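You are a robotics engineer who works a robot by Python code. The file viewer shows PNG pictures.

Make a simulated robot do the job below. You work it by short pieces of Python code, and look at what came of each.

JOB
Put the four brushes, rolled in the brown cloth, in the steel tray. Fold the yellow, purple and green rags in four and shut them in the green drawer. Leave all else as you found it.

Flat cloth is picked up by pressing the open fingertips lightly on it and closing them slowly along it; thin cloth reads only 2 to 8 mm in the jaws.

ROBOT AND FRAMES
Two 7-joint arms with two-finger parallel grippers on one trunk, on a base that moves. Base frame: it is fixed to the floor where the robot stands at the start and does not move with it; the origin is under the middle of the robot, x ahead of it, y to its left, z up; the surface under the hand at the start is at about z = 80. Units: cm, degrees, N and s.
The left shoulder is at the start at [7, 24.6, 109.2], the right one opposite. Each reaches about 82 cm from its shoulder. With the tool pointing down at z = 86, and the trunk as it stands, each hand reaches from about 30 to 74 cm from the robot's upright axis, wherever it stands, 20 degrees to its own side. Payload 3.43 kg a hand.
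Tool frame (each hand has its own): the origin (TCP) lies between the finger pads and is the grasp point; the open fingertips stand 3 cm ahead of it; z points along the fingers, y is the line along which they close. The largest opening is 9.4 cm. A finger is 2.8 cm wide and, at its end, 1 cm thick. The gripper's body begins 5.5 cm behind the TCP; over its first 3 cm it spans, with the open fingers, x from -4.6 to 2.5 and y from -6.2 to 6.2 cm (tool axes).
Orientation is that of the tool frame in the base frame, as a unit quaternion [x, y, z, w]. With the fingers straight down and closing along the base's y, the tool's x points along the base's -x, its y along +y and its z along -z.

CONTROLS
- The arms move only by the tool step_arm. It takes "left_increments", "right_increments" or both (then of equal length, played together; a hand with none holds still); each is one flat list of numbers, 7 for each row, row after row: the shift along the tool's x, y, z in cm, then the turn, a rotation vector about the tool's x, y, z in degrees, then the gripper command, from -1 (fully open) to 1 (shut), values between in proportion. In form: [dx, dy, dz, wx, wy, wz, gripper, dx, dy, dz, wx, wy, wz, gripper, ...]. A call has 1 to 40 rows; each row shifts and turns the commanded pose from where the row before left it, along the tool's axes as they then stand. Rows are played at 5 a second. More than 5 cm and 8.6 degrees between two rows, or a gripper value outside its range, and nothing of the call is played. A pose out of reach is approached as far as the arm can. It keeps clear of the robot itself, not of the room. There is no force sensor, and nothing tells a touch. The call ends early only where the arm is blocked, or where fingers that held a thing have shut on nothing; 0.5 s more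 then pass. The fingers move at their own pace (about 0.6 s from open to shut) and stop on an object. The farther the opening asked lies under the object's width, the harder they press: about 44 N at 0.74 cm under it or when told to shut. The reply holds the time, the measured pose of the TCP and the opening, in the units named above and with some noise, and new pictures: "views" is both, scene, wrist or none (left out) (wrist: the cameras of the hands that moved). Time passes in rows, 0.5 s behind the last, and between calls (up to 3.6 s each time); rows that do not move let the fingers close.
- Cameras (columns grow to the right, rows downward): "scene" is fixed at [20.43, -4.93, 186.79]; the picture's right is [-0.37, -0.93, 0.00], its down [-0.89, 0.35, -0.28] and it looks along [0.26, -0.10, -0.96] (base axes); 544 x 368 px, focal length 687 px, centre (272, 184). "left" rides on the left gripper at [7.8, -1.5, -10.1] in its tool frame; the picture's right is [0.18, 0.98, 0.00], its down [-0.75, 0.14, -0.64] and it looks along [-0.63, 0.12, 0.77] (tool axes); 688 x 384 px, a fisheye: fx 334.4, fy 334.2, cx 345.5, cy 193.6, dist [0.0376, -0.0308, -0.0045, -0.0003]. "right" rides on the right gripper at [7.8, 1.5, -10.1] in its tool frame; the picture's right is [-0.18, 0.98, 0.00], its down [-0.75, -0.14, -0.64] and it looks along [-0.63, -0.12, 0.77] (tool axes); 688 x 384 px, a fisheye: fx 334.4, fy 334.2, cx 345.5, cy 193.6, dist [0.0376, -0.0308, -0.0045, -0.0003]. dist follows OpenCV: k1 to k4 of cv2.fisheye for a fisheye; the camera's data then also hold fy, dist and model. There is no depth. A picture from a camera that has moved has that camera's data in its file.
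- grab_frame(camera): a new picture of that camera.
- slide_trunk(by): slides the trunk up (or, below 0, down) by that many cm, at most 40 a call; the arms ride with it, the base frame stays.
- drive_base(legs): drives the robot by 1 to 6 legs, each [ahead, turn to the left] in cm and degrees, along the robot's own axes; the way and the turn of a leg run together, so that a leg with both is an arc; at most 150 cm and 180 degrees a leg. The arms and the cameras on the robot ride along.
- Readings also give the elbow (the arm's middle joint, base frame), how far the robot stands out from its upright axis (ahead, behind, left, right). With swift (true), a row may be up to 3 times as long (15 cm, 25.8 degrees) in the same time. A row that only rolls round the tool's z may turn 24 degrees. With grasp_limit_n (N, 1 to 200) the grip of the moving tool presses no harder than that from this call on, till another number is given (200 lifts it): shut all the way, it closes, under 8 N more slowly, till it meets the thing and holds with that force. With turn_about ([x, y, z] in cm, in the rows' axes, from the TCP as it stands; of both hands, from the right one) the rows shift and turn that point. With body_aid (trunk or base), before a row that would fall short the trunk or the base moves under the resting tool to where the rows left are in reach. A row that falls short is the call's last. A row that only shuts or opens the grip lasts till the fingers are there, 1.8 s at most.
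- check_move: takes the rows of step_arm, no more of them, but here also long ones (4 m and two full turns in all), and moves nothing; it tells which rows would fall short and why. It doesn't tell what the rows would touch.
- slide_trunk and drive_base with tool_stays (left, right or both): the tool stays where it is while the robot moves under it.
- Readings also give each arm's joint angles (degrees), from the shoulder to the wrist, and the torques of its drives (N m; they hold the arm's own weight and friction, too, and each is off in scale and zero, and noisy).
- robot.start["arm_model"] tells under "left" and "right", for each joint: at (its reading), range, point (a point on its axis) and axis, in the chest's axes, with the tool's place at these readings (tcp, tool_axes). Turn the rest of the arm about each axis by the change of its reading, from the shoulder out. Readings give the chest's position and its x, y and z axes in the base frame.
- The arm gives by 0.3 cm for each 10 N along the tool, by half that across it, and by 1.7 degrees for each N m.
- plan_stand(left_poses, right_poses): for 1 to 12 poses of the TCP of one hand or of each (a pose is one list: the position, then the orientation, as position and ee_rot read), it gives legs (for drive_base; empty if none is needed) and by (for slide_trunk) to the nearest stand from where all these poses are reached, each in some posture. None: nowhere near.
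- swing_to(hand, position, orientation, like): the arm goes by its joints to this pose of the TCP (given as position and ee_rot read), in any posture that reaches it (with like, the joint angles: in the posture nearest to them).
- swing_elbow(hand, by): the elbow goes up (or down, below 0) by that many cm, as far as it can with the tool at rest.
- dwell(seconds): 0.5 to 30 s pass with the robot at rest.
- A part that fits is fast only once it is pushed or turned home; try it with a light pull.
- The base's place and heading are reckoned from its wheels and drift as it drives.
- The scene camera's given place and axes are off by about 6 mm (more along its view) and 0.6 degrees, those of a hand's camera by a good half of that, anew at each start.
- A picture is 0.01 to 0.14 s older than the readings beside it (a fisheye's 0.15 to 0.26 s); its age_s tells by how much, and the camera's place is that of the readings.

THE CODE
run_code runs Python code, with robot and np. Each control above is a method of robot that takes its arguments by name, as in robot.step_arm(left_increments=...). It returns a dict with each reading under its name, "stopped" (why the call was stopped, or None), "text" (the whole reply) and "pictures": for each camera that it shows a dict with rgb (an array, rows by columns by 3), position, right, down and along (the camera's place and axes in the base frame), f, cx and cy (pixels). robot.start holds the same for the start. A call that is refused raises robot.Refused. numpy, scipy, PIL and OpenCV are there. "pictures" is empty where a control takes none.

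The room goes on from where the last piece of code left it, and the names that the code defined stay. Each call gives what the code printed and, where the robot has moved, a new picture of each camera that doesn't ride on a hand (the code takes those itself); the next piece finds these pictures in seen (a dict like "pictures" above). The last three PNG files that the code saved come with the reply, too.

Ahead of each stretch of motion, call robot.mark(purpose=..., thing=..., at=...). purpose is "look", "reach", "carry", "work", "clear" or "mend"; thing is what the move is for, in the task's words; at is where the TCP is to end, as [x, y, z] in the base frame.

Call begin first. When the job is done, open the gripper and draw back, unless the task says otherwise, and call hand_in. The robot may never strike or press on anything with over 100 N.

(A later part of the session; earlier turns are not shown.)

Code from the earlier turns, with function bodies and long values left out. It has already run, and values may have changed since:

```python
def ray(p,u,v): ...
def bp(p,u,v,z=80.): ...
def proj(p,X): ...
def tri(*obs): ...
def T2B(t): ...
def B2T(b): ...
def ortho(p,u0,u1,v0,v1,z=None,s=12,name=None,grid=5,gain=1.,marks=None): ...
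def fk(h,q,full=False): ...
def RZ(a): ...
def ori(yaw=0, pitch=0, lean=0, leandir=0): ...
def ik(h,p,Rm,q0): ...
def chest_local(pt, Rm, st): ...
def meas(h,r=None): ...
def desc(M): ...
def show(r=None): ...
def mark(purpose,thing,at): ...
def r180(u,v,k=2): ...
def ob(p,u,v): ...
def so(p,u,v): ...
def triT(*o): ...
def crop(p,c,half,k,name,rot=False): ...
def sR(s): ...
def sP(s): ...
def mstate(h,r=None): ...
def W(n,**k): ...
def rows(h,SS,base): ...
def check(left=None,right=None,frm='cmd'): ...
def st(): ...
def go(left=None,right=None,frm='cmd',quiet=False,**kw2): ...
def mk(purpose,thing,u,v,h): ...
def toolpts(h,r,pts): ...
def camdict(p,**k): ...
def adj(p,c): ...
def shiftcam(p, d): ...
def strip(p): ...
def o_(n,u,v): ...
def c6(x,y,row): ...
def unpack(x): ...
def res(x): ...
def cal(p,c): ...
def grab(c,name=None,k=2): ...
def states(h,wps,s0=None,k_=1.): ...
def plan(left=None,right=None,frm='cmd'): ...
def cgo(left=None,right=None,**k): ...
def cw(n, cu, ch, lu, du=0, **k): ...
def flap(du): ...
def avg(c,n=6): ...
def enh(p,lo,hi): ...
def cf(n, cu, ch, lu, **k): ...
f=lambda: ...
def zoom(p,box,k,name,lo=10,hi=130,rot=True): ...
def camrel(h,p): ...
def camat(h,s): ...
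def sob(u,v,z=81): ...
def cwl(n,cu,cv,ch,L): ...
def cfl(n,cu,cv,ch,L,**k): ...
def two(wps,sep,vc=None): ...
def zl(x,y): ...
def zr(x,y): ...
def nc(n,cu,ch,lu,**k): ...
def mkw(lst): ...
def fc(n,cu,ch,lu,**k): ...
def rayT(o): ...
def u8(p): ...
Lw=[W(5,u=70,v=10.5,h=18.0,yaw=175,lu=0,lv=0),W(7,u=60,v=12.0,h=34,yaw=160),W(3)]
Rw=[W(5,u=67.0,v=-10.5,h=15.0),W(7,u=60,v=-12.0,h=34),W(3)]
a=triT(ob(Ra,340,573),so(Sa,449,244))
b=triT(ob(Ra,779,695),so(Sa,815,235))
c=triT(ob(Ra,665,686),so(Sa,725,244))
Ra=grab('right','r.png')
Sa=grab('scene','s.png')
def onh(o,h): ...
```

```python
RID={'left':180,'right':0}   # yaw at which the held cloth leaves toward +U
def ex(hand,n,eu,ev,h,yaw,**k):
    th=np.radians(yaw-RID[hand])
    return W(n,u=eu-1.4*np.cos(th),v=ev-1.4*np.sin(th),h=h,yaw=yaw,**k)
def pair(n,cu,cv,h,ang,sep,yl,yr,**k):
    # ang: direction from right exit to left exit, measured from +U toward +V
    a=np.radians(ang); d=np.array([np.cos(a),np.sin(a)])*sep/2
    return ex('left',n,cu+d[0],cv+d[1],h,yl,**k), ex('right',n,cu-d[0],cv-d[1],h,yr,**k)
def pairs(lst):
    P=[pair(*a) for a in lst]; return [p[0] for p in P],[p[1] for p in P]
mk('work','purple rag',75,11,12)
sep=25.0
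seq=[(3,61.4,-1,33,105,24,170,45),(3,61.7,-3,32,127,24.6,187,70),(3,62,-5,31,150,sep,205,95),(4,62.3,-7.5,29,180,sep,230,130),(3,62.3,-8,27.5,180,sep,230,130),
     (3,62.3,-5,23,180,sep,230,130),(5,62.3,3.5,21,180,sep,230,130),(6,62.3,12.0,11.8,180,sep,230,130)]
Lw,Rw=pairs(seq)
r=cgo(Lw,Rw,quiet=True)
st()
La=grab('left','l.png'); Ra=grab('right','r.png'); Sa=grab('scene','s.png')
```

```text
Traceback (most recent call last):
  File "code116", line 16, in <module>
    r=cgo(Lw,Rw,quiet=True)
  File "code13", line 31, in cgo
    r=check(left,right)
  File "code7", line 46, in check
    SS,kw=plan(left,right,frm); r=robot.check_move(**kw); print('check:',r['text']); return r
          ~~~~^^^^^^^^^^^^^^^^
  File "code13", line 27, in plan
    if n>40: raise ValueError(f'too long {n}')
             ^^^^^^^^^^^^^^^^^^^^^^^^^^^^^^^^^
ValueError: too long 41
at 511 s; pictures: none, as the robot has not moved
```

```python
Lw,Rw=pairs(seq[:5]); r=cgo(Lw,Rw,quiet=True)
Lw,Rw=pairs(seq[5:]); r=cgo(Lw,Rw,quiet=True)
st()
La=grab('left','l.png'); Ra=grab('right','r.png'); Sa=grab('scene','s.png')
```

```text
check: every row is in reach
check: every row is in reach
left meas [ 48.92  10.97  11.8  229.83  -0.16   0.02   0.16] err [ 0.02  0.05  0.   -0.17 -0.16  0.02] q [120.  38.  74. 134.  82.  91. 114.] tq [ 9.31  1.07  6.61 -1.38 -0.26 -0.01 -0.01]
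right meas [ 75.67  10.95  11.76 129.85   0.11  -0.03   0.22] err [-0.03  0.03 -0.04 -0.15  0.11 -0.03] q [  93.   -9.   93.   44.  -51. -116.  -39.] tq [16.27 -0.79  4.11  0.43 -0.13 -0.16 -0.09]
t 519.6 chest z 109.34 stopped None
at 520 s; pictures: scene, l.png, r.png, s.png
```

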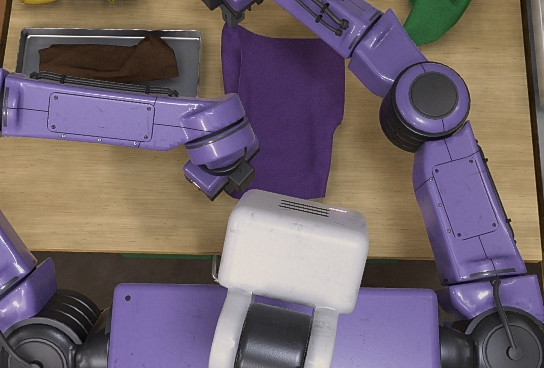

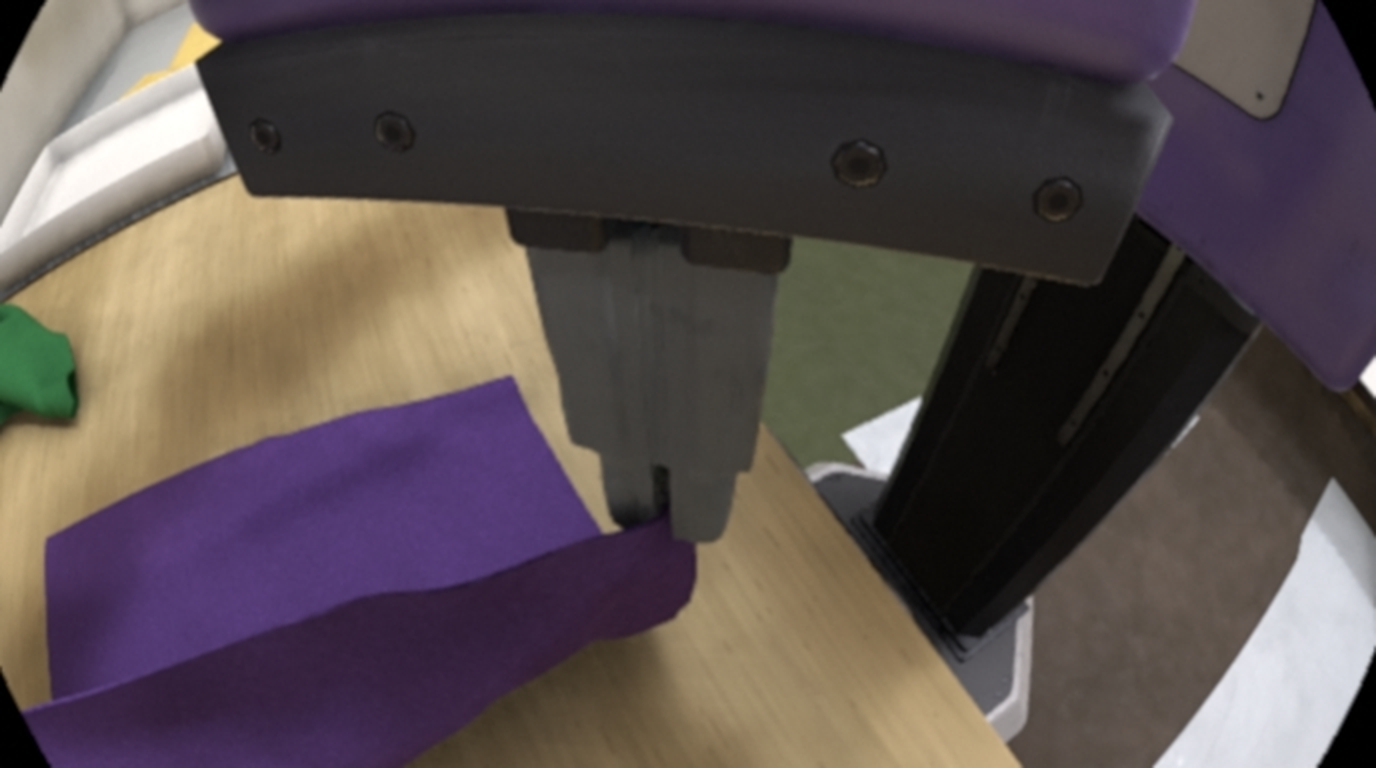

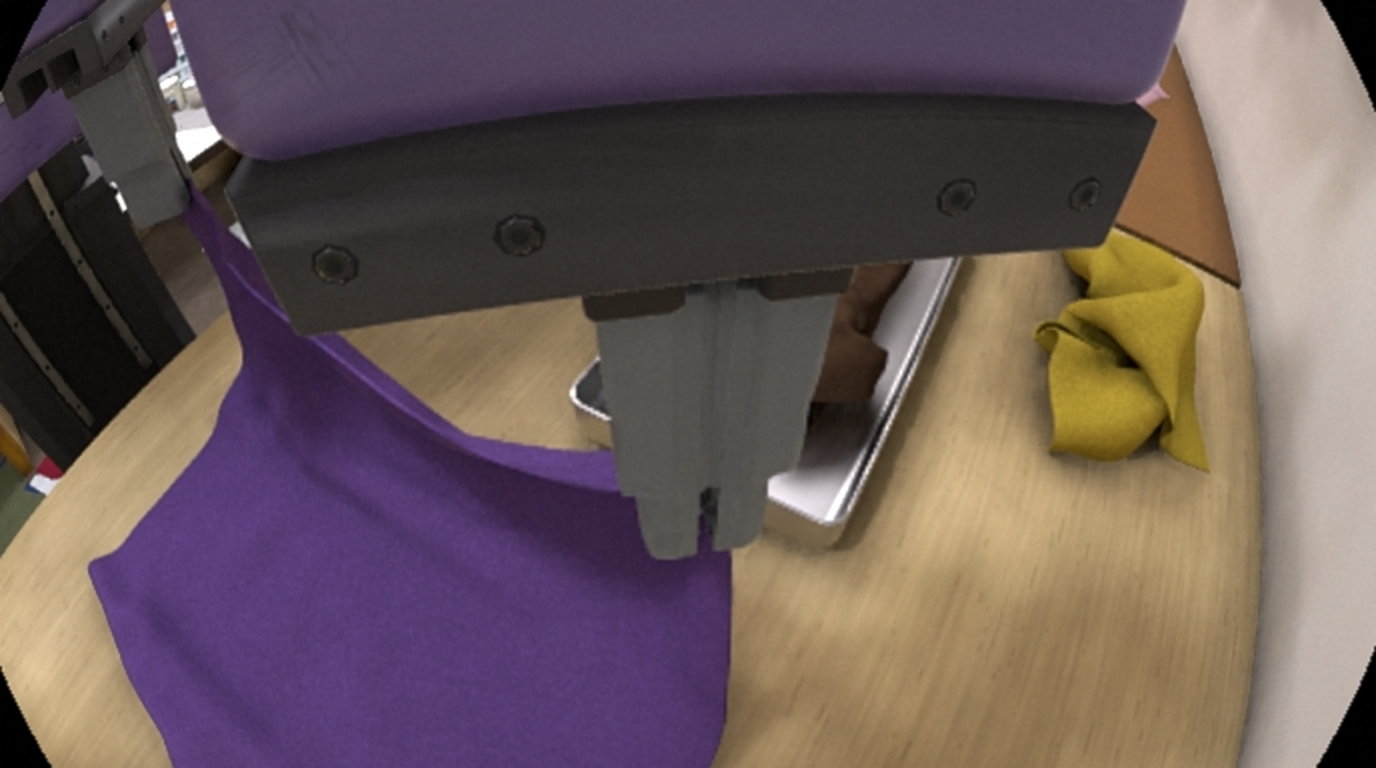

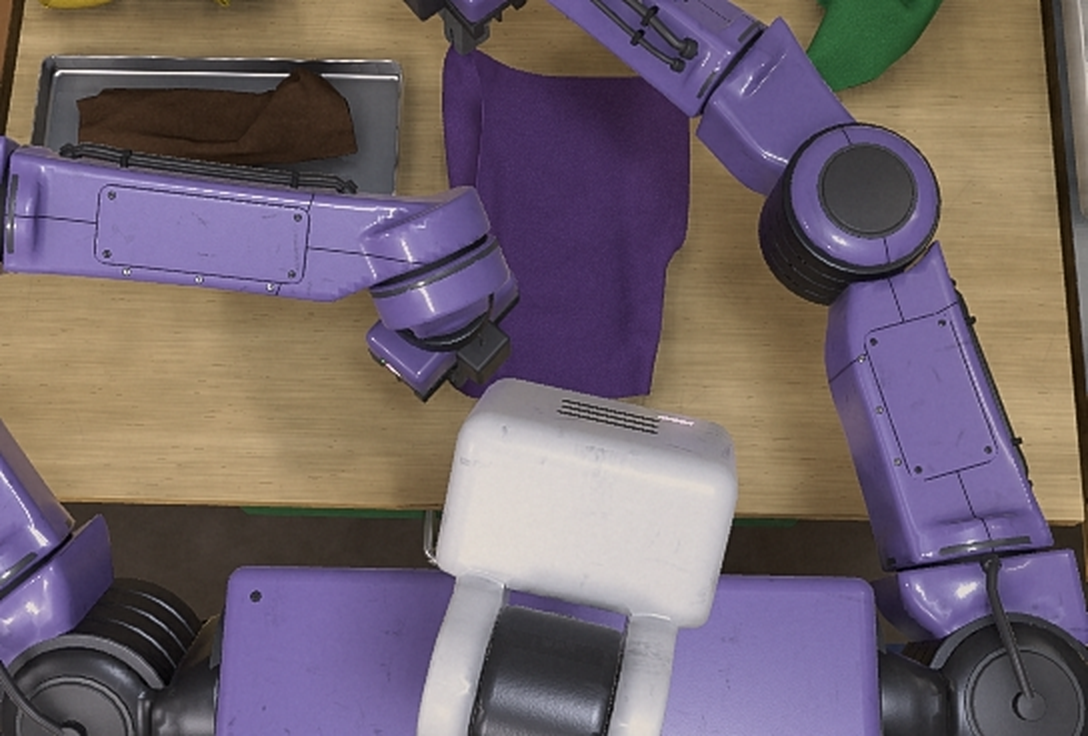

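```python
La=avg('left',6); Ra=avg('right',6); Sa=avg('scene',6)
ortho(enh(Sa,0,150),44,82,-14,18,z=80.3,s=24,grid=2,name='os.png')
zoom(Ra,(60,440,400,768),6,'zr.png',lo=10,hi=150)
zoom(La,(20,340,660,720),4,'zl.png',lo=10,hi=150)
```

```text
at 520 s; pictures: os.png, zr.png, zl.png
```

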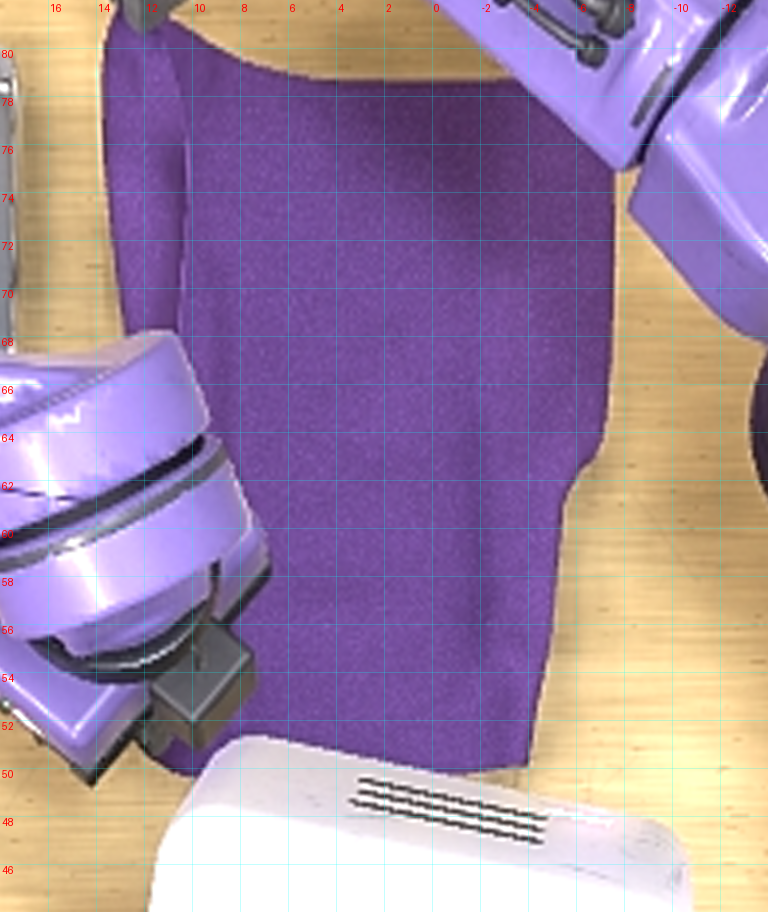

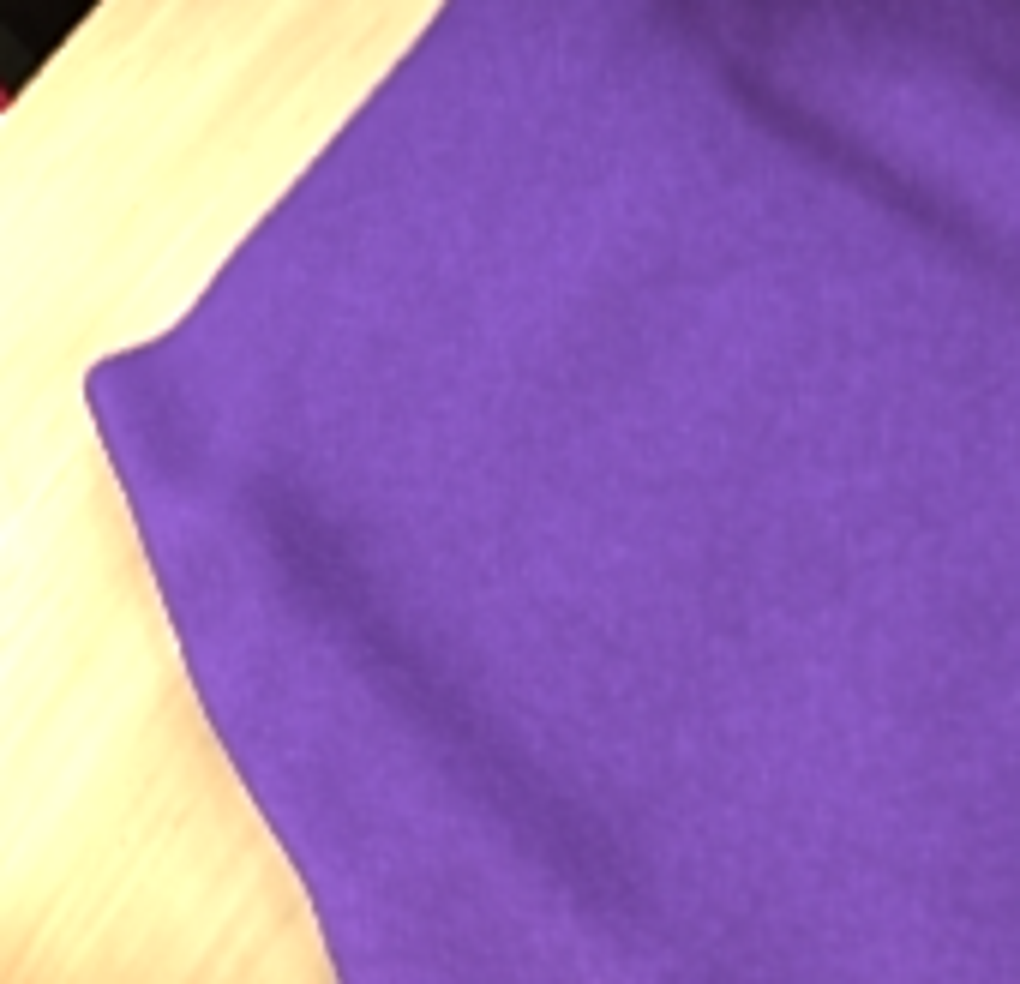

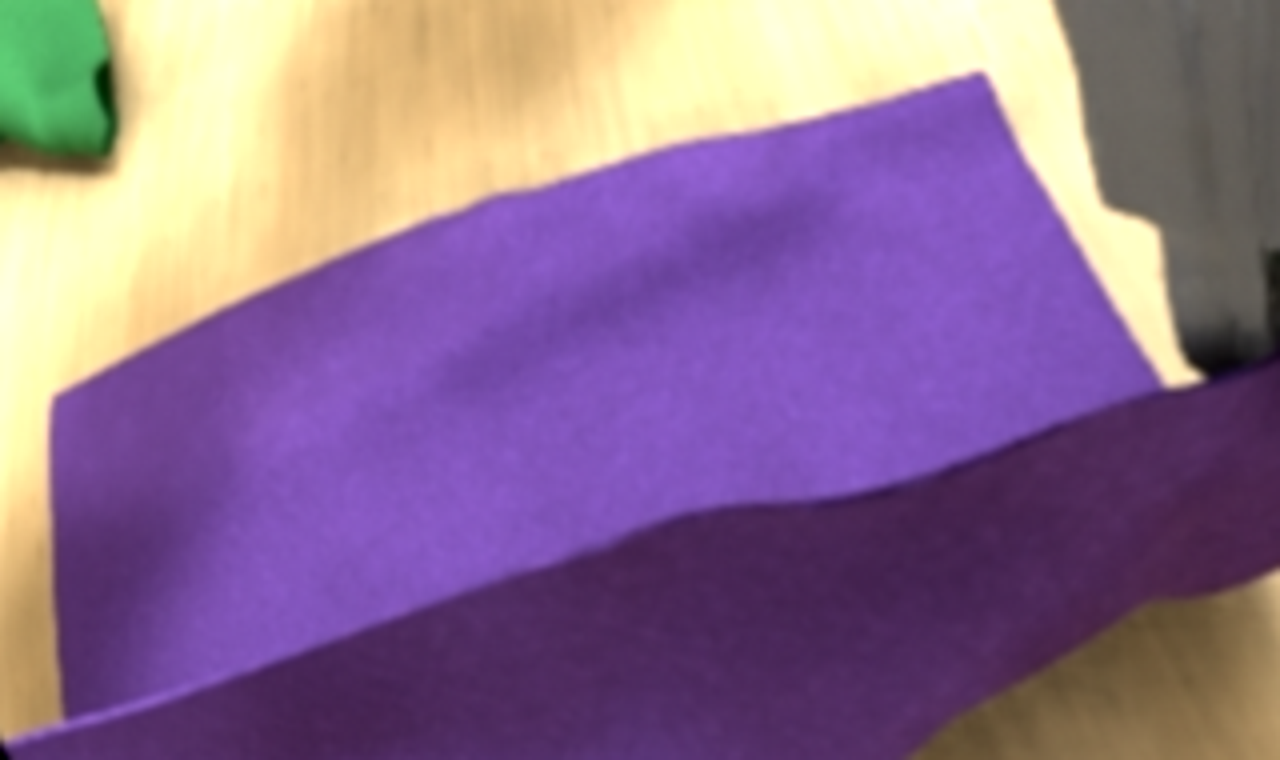

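```python
mk('mend','purple rag',75,0,25)
Lw,Rw=pairs([(6,61.5,0.5,22.5,180,25.2,230,130),(3,61.5,-1.5,25.0,180,25.2,230,130),(3,61.5,0.5,25.0,180,25.2,230,130)])
r=cgo(Lw,Rw,quiet=True)
st()
La=grab('left','l.png'); Ra=grab('right','r.png'); Sa=grab('scene','s.png')
```

```text
check: every row is in reach
left meas [ 48.01  -0.58  24.95 229.83  -0.14   0.18   0.14] err [ 0.01 -0.01 -0.05 -0.17 -0.14  0.18] q [128.  15.  89. 109.  95. 105. 110.] tq [ 9.76  5.24  6.83 -2.94 -0.21  0.05 -0.03]
right meas [ 75.01  -0.64  24.94 129.85   0.     0.     0.22] err [ 0.01 -0.07 -0.06 -0.15  0.    0.  ] q [ 107.   11.   94.   60.  -30. -132.  -30.] tq [16.57 -0.09  5.61 -0.53 -0.1  -0.14 -0.09]
t 522.7 chest z 109.19 stopped None
at 523 s; pictures: scene, l.png, r.png, s.png
```

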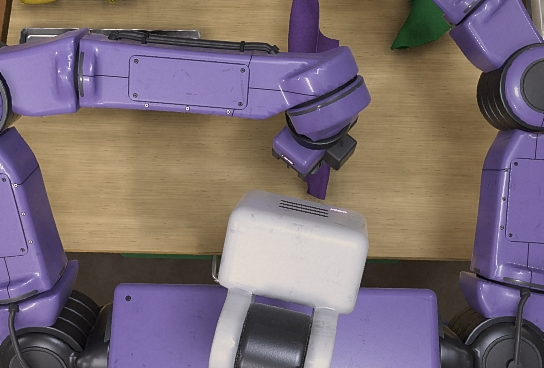

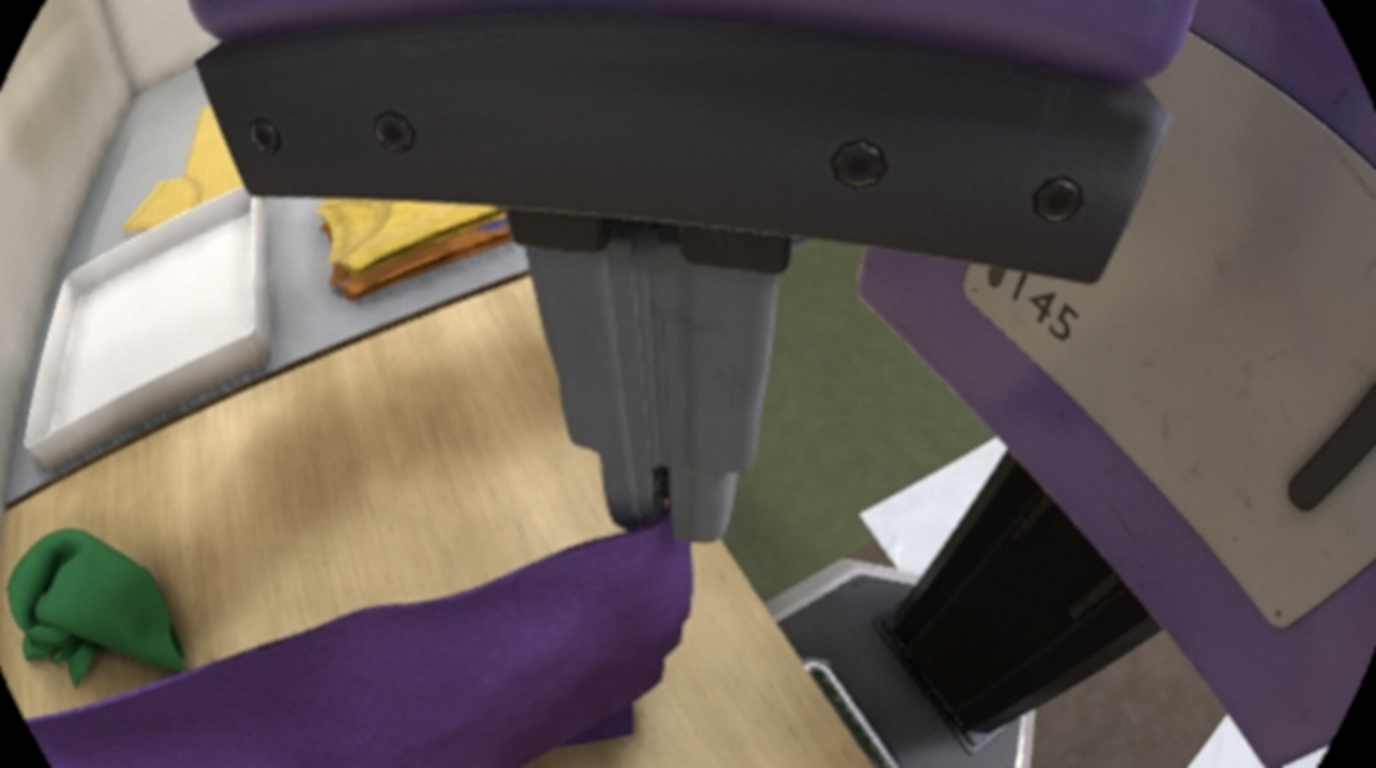

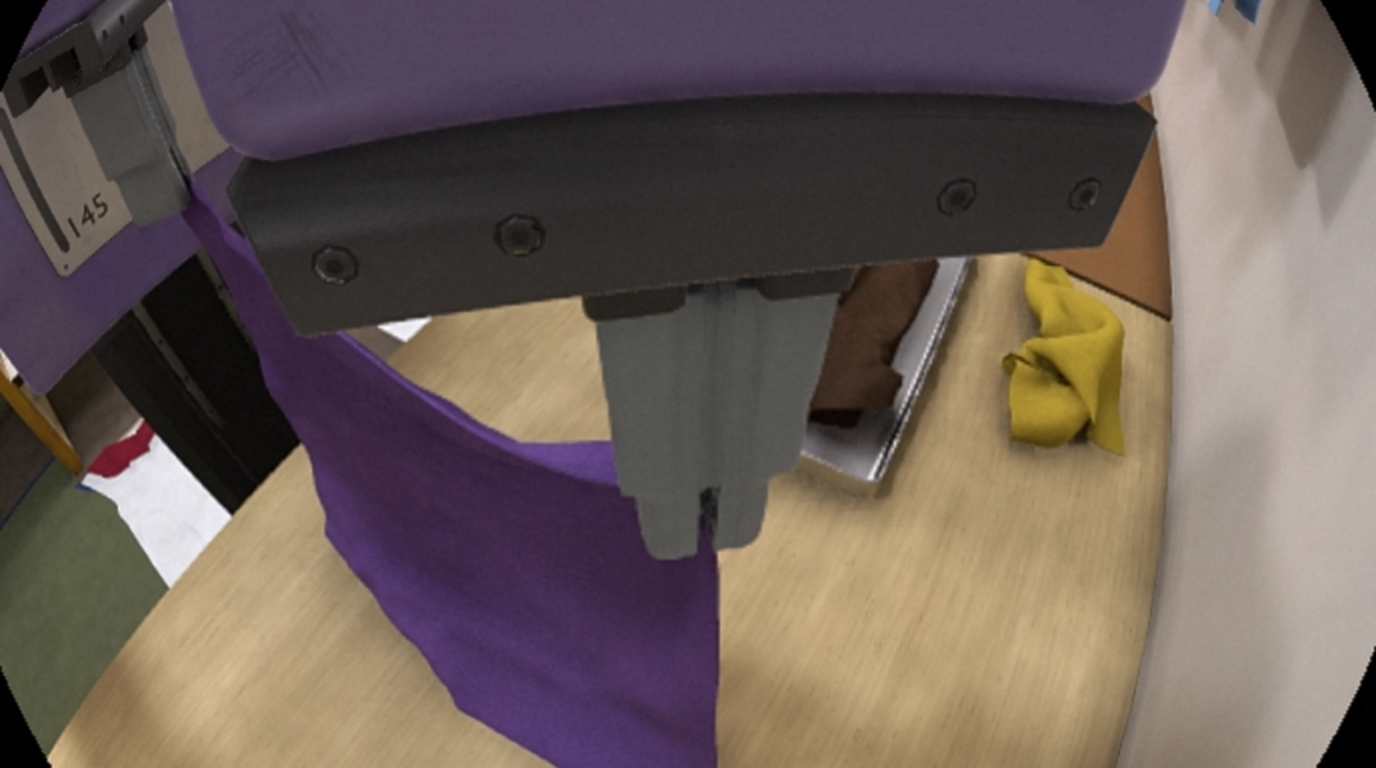

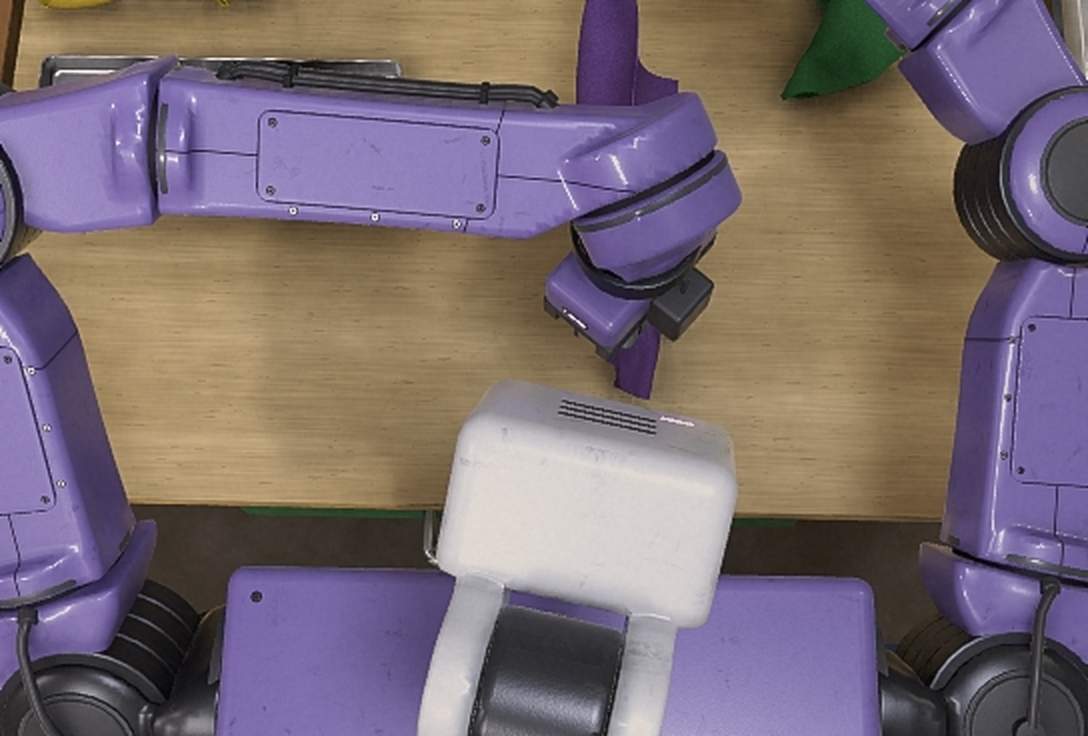

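```python
print(onh(ob(La,632,735),0.2),onh(so(Sa,678,80),0.2),onh(so(Sa,649,399),0.5))
Lw,Rw=pairs([(3,61.5,0.0,28.0,180,25.2,230,130),(4,61.5,3.0,27.6,180,25.2,230,130),(1,61.5,3.0,27.6,180,25.2,230,130)])
r=cgo(Lw,Rw,quiet=True)
La=grab('left','l.png'); Ra=grab('right','r.png'); Sa=grab('scene','s.png')
```

```text
[50.8 -0.8 80.2] [78.4 -6.7 80.2] [49.6 -4.  80.5]
check: every row is in reach
at 525 s; pictures: scene, l.png, r.png, s.png
```

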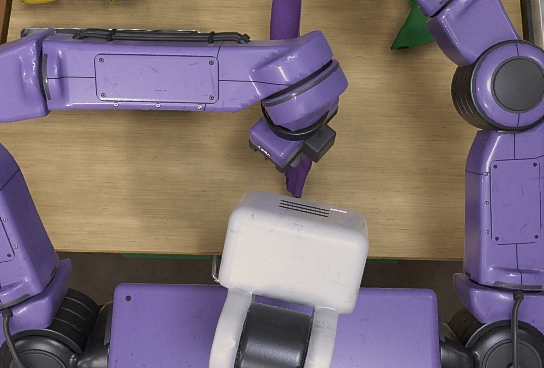

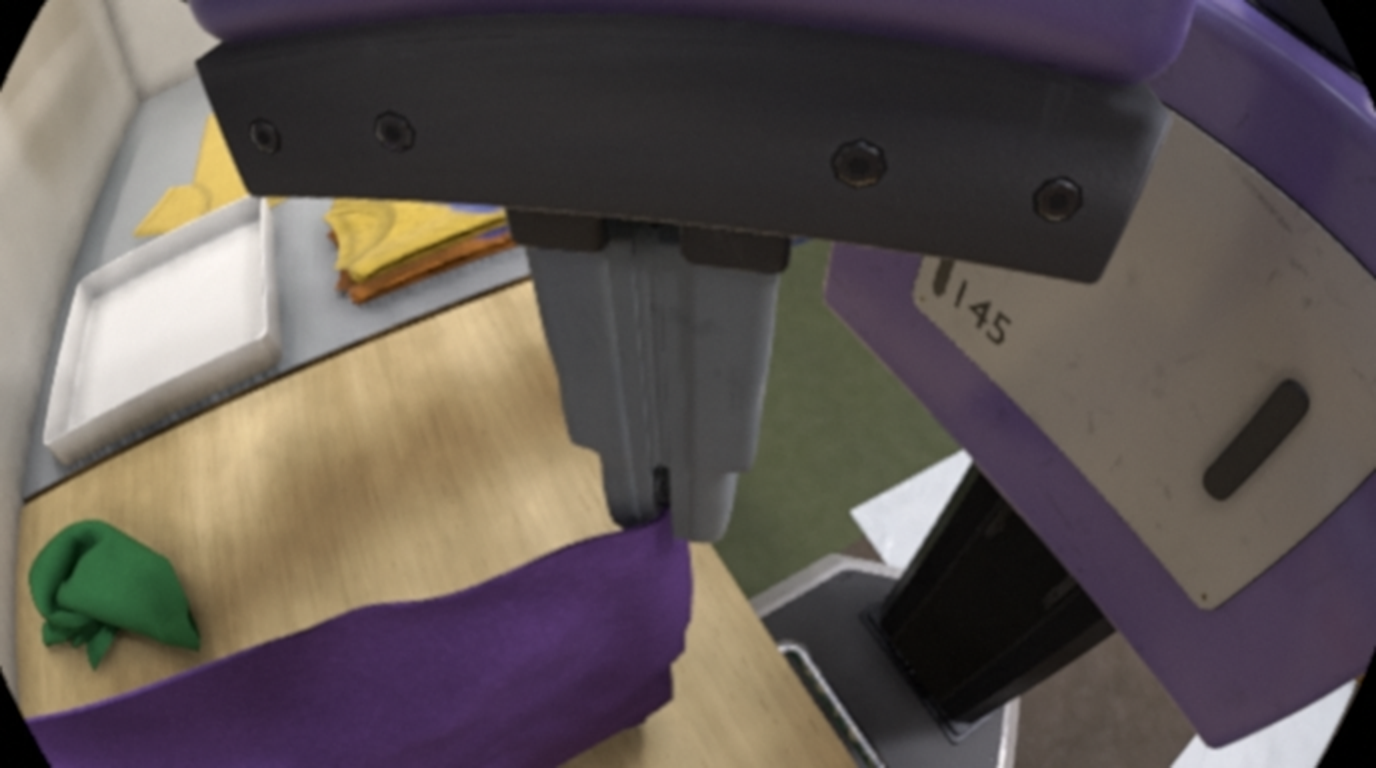

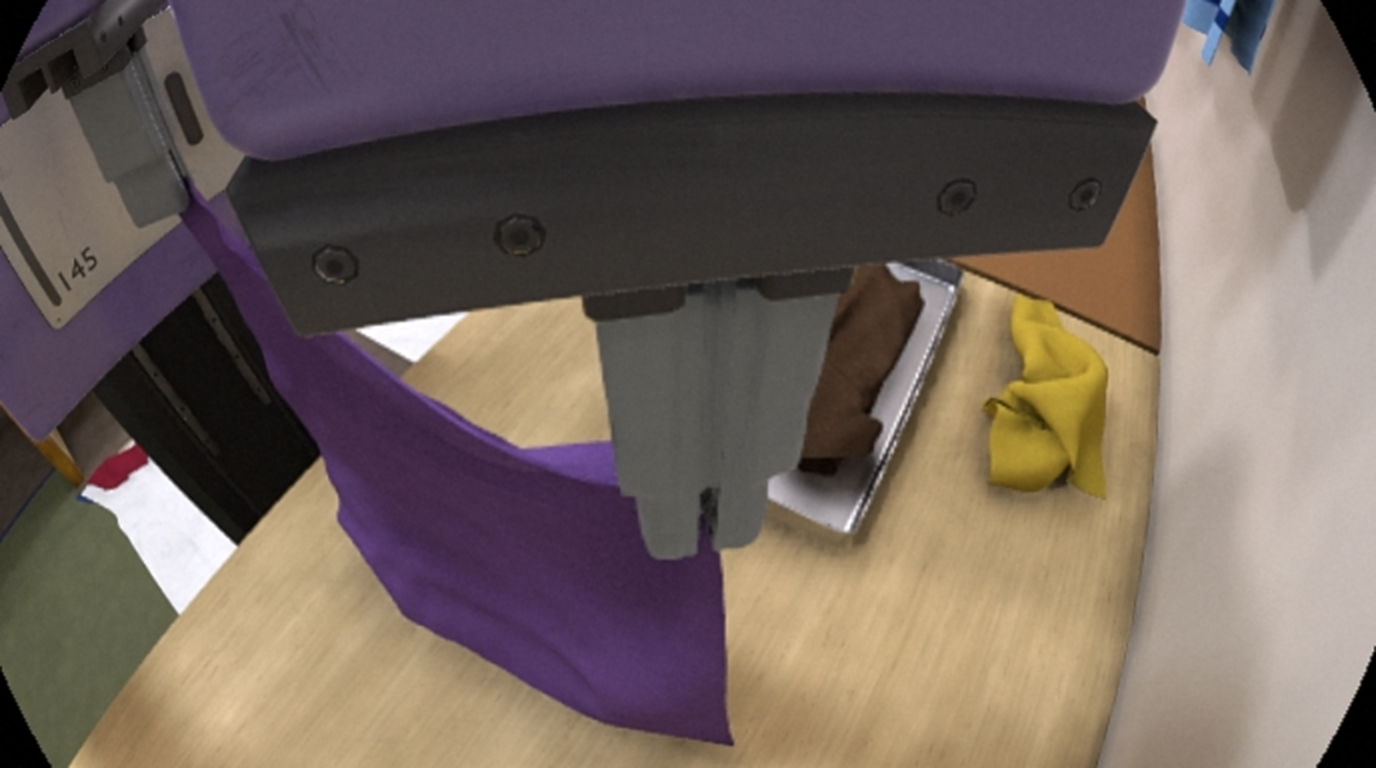

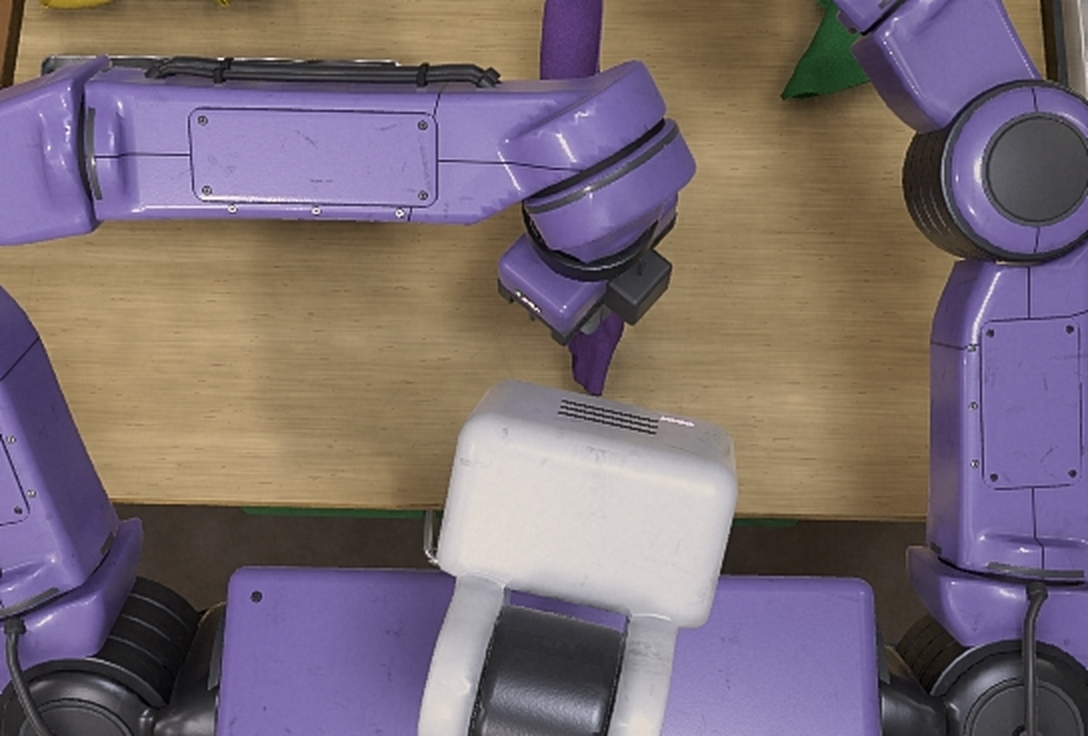

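```python
def pairs2(lst,dhr=0.0):
    P=[pair(*a) for a in lst]
    for p,a in zip(P,lst): p[1][1]['h']+=dhr
    return [p[0] for p in P],[p[1] for p in P]
A=(180,25.2,230,130)
Lw,Rw=pairs2([(2,61.5,2.0,30.5)+A,(7,61.5,-8.5,30.5)+A,(3,61.5,-8.5,29.6)+A,(6,61.5,-2.5,27.0)+A,(4,61.5,2.5,24.0)+A,(7,61.5,12.0,14.0)+A],dhr=-0.8)
r=cgo(Lw,Rw,quiet=True)
st()
La=grab('left','l.png'); Ra=grab('right','r.png'); Sa=avg('scene',3)
ortho(enh(Sa,0,150),44,82,-14,18,z=80.2,s=24,grid=2,name='os.png')
```

```text
check: every row is in reach
left meas [ 48.02  10.91  13.94 229.83  -0.07   0.09   0.14] err [ 0.02 -0.02 -0.06 -0.17 -0.07  0.09] q [121.  38.  78. 135.  84.  94. 113.] tq [ 8.97  0.9   6.57 -1.69 -0.22  0.   -0.03]
right meas [ 75.03  10.97  13.15 129.85   0.11  -0.03   0.22] err [ 0.03  0.04 -0.05 -0.15  0.11 -0.03] q [  96.   -8.   92.   46.  -48. -116.  -37.] tq [16.24 -0.43  4.23  0.35 -0.08 -0.12 -0.09]
t 531.9 chest z 109.27 stopped None
at 532 s; pictures: scene, l.png, r.png, os.png
```

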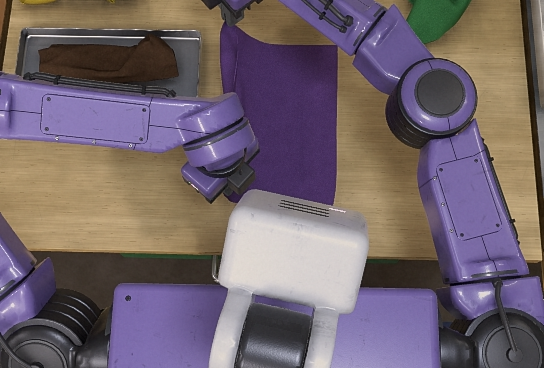

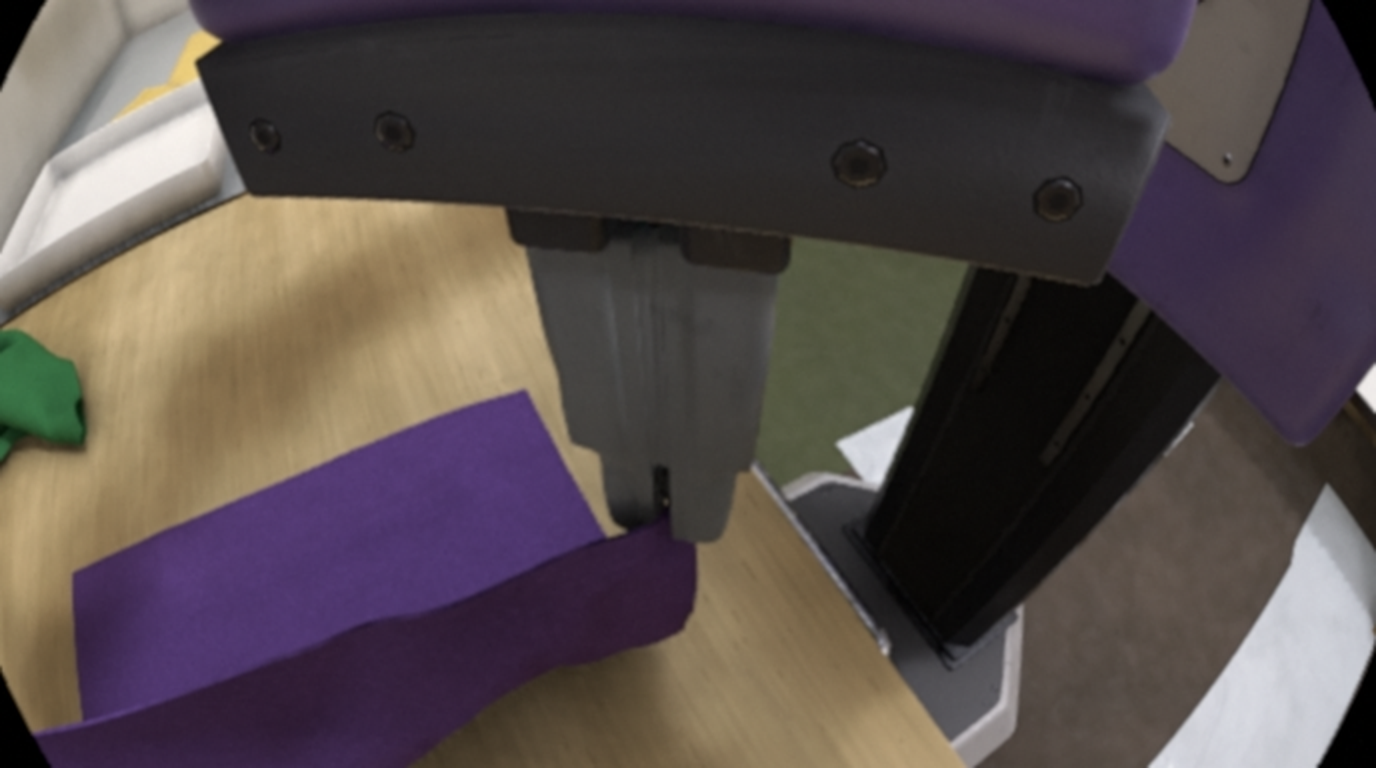

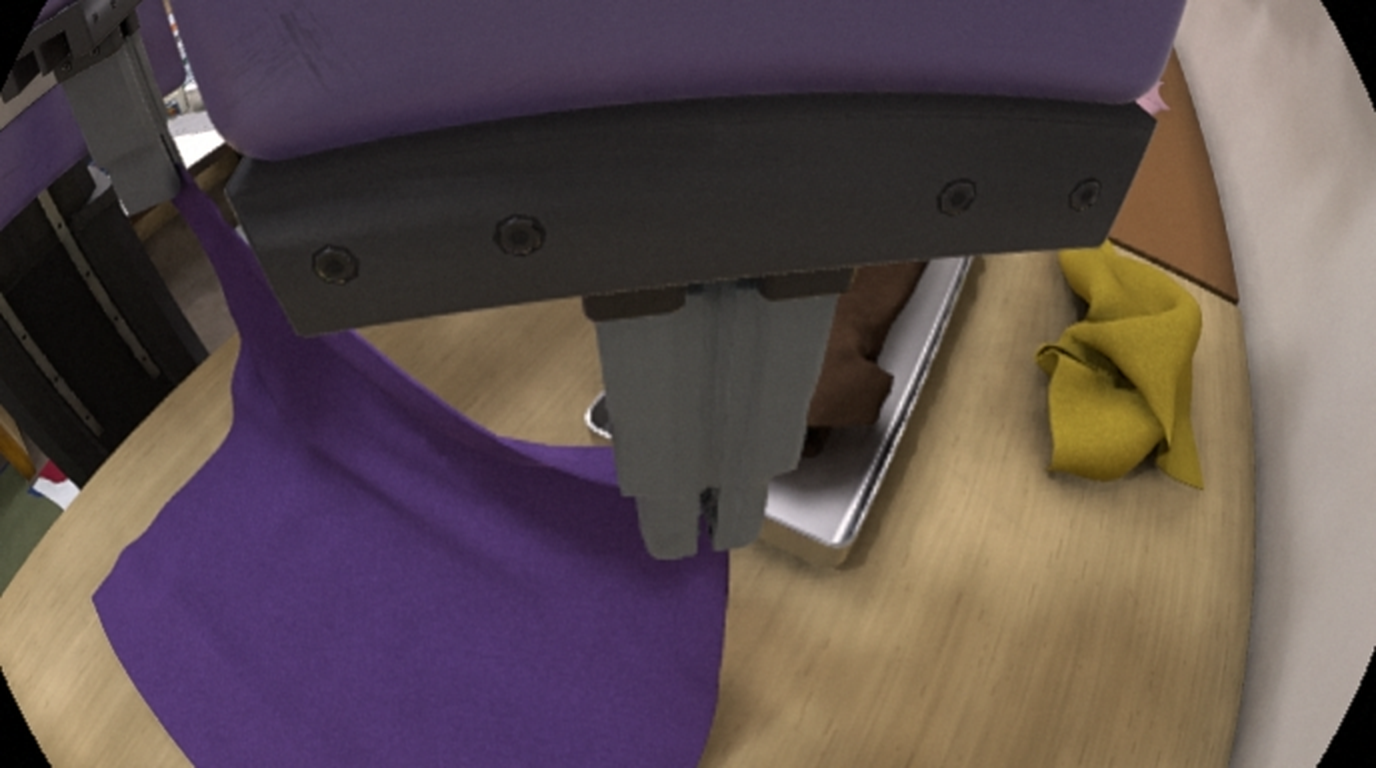

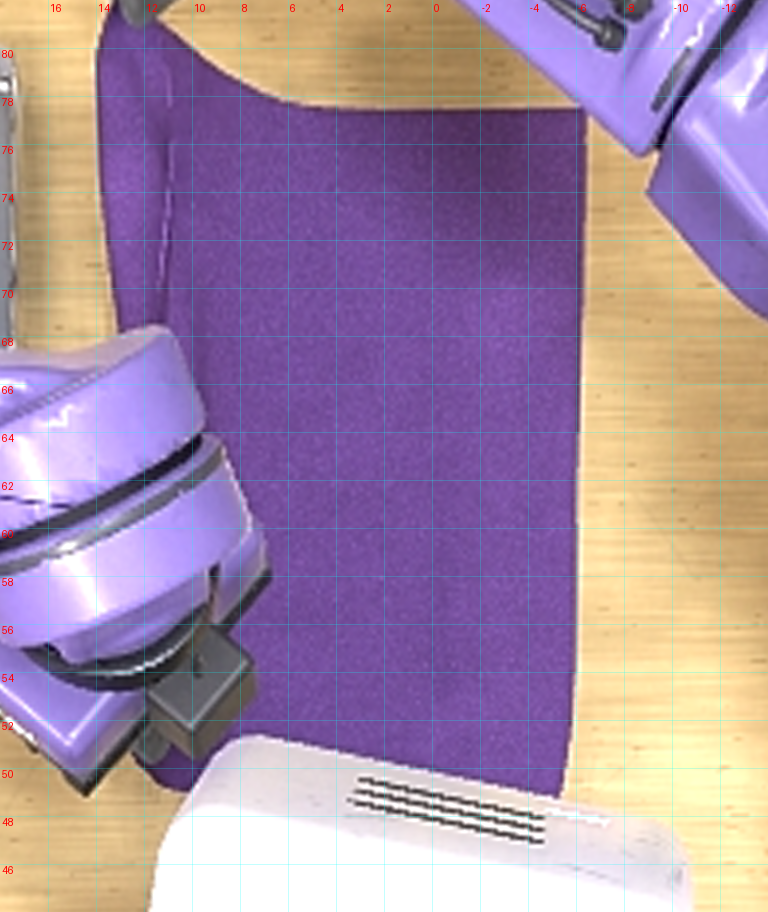

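```python
print(triT(ob(La,526,390),ob(Ra,92,598)),onh(ob(La,73,574),0.15))
mk('work','purple rag',76,-5.5,0.9)
def lay(lst,yl,yr):
    Lw=[ex('left',n,a[0],a[1],h,yl) for n,a,b,h in lst]; Rw=[ex('right',n,b[0],b[1],h,yr) for n,a,b,h in lst]; return Lw,Rw
Lw,Rw=lay([(3,(49.2,9.5),(74.7,9.5),11.8),(3,(49.4,4.5),(75.0,4.3),9.8),(3,(49.5,-0.5),(75.2,-1.0),6.0),(3,(49.5,-3.2),(75.3,-3.9),2.6),(2,(49.5,-4.0),(75.3,-4.7),0.9)],228,132)
r=cgo(Lw,Rw,quiet=True)
st()
La=grab('left','l.png'); Ra=grab('right','r.png'); Sa=avg('scene',3)
ortho(enh(Sa,0,150),44,82,-14,18,z=80.3,s=24,grid=2,name='os.png')
```

```text
(array([48.06, -5.36, 79.83]), [0.05, 0.05]) [77.2 -6.  80.2]
check: every row is in reach
left meas [ 48.58  -5.06   0.92 228.05  -0.13   0.19   0.14] err [ 0.01 -0.02  0.02  0.05 -0.13  0.19] q [103.   1.  71. 108.  74.  82. 129.] tq [10.16  1.86  7.55 -0.35 -0.14 -0.07  0.  ]
right meas [ 76.26  -5.71   0.86 131.88   0.03   0.11   0.22] err [ 0.02  0.03 -0.04 -0.12  0.03  0.11] q [  82.   22.   91.   72.  -64. -104.  -50.] tq [16.77 -0.47  6.23  1.46 -0.27 -0.15 -0.05]
t 535.3 chest z 109.23 stopped None
at 535 s; pictures: scene, l.png, r.png, os.png
```

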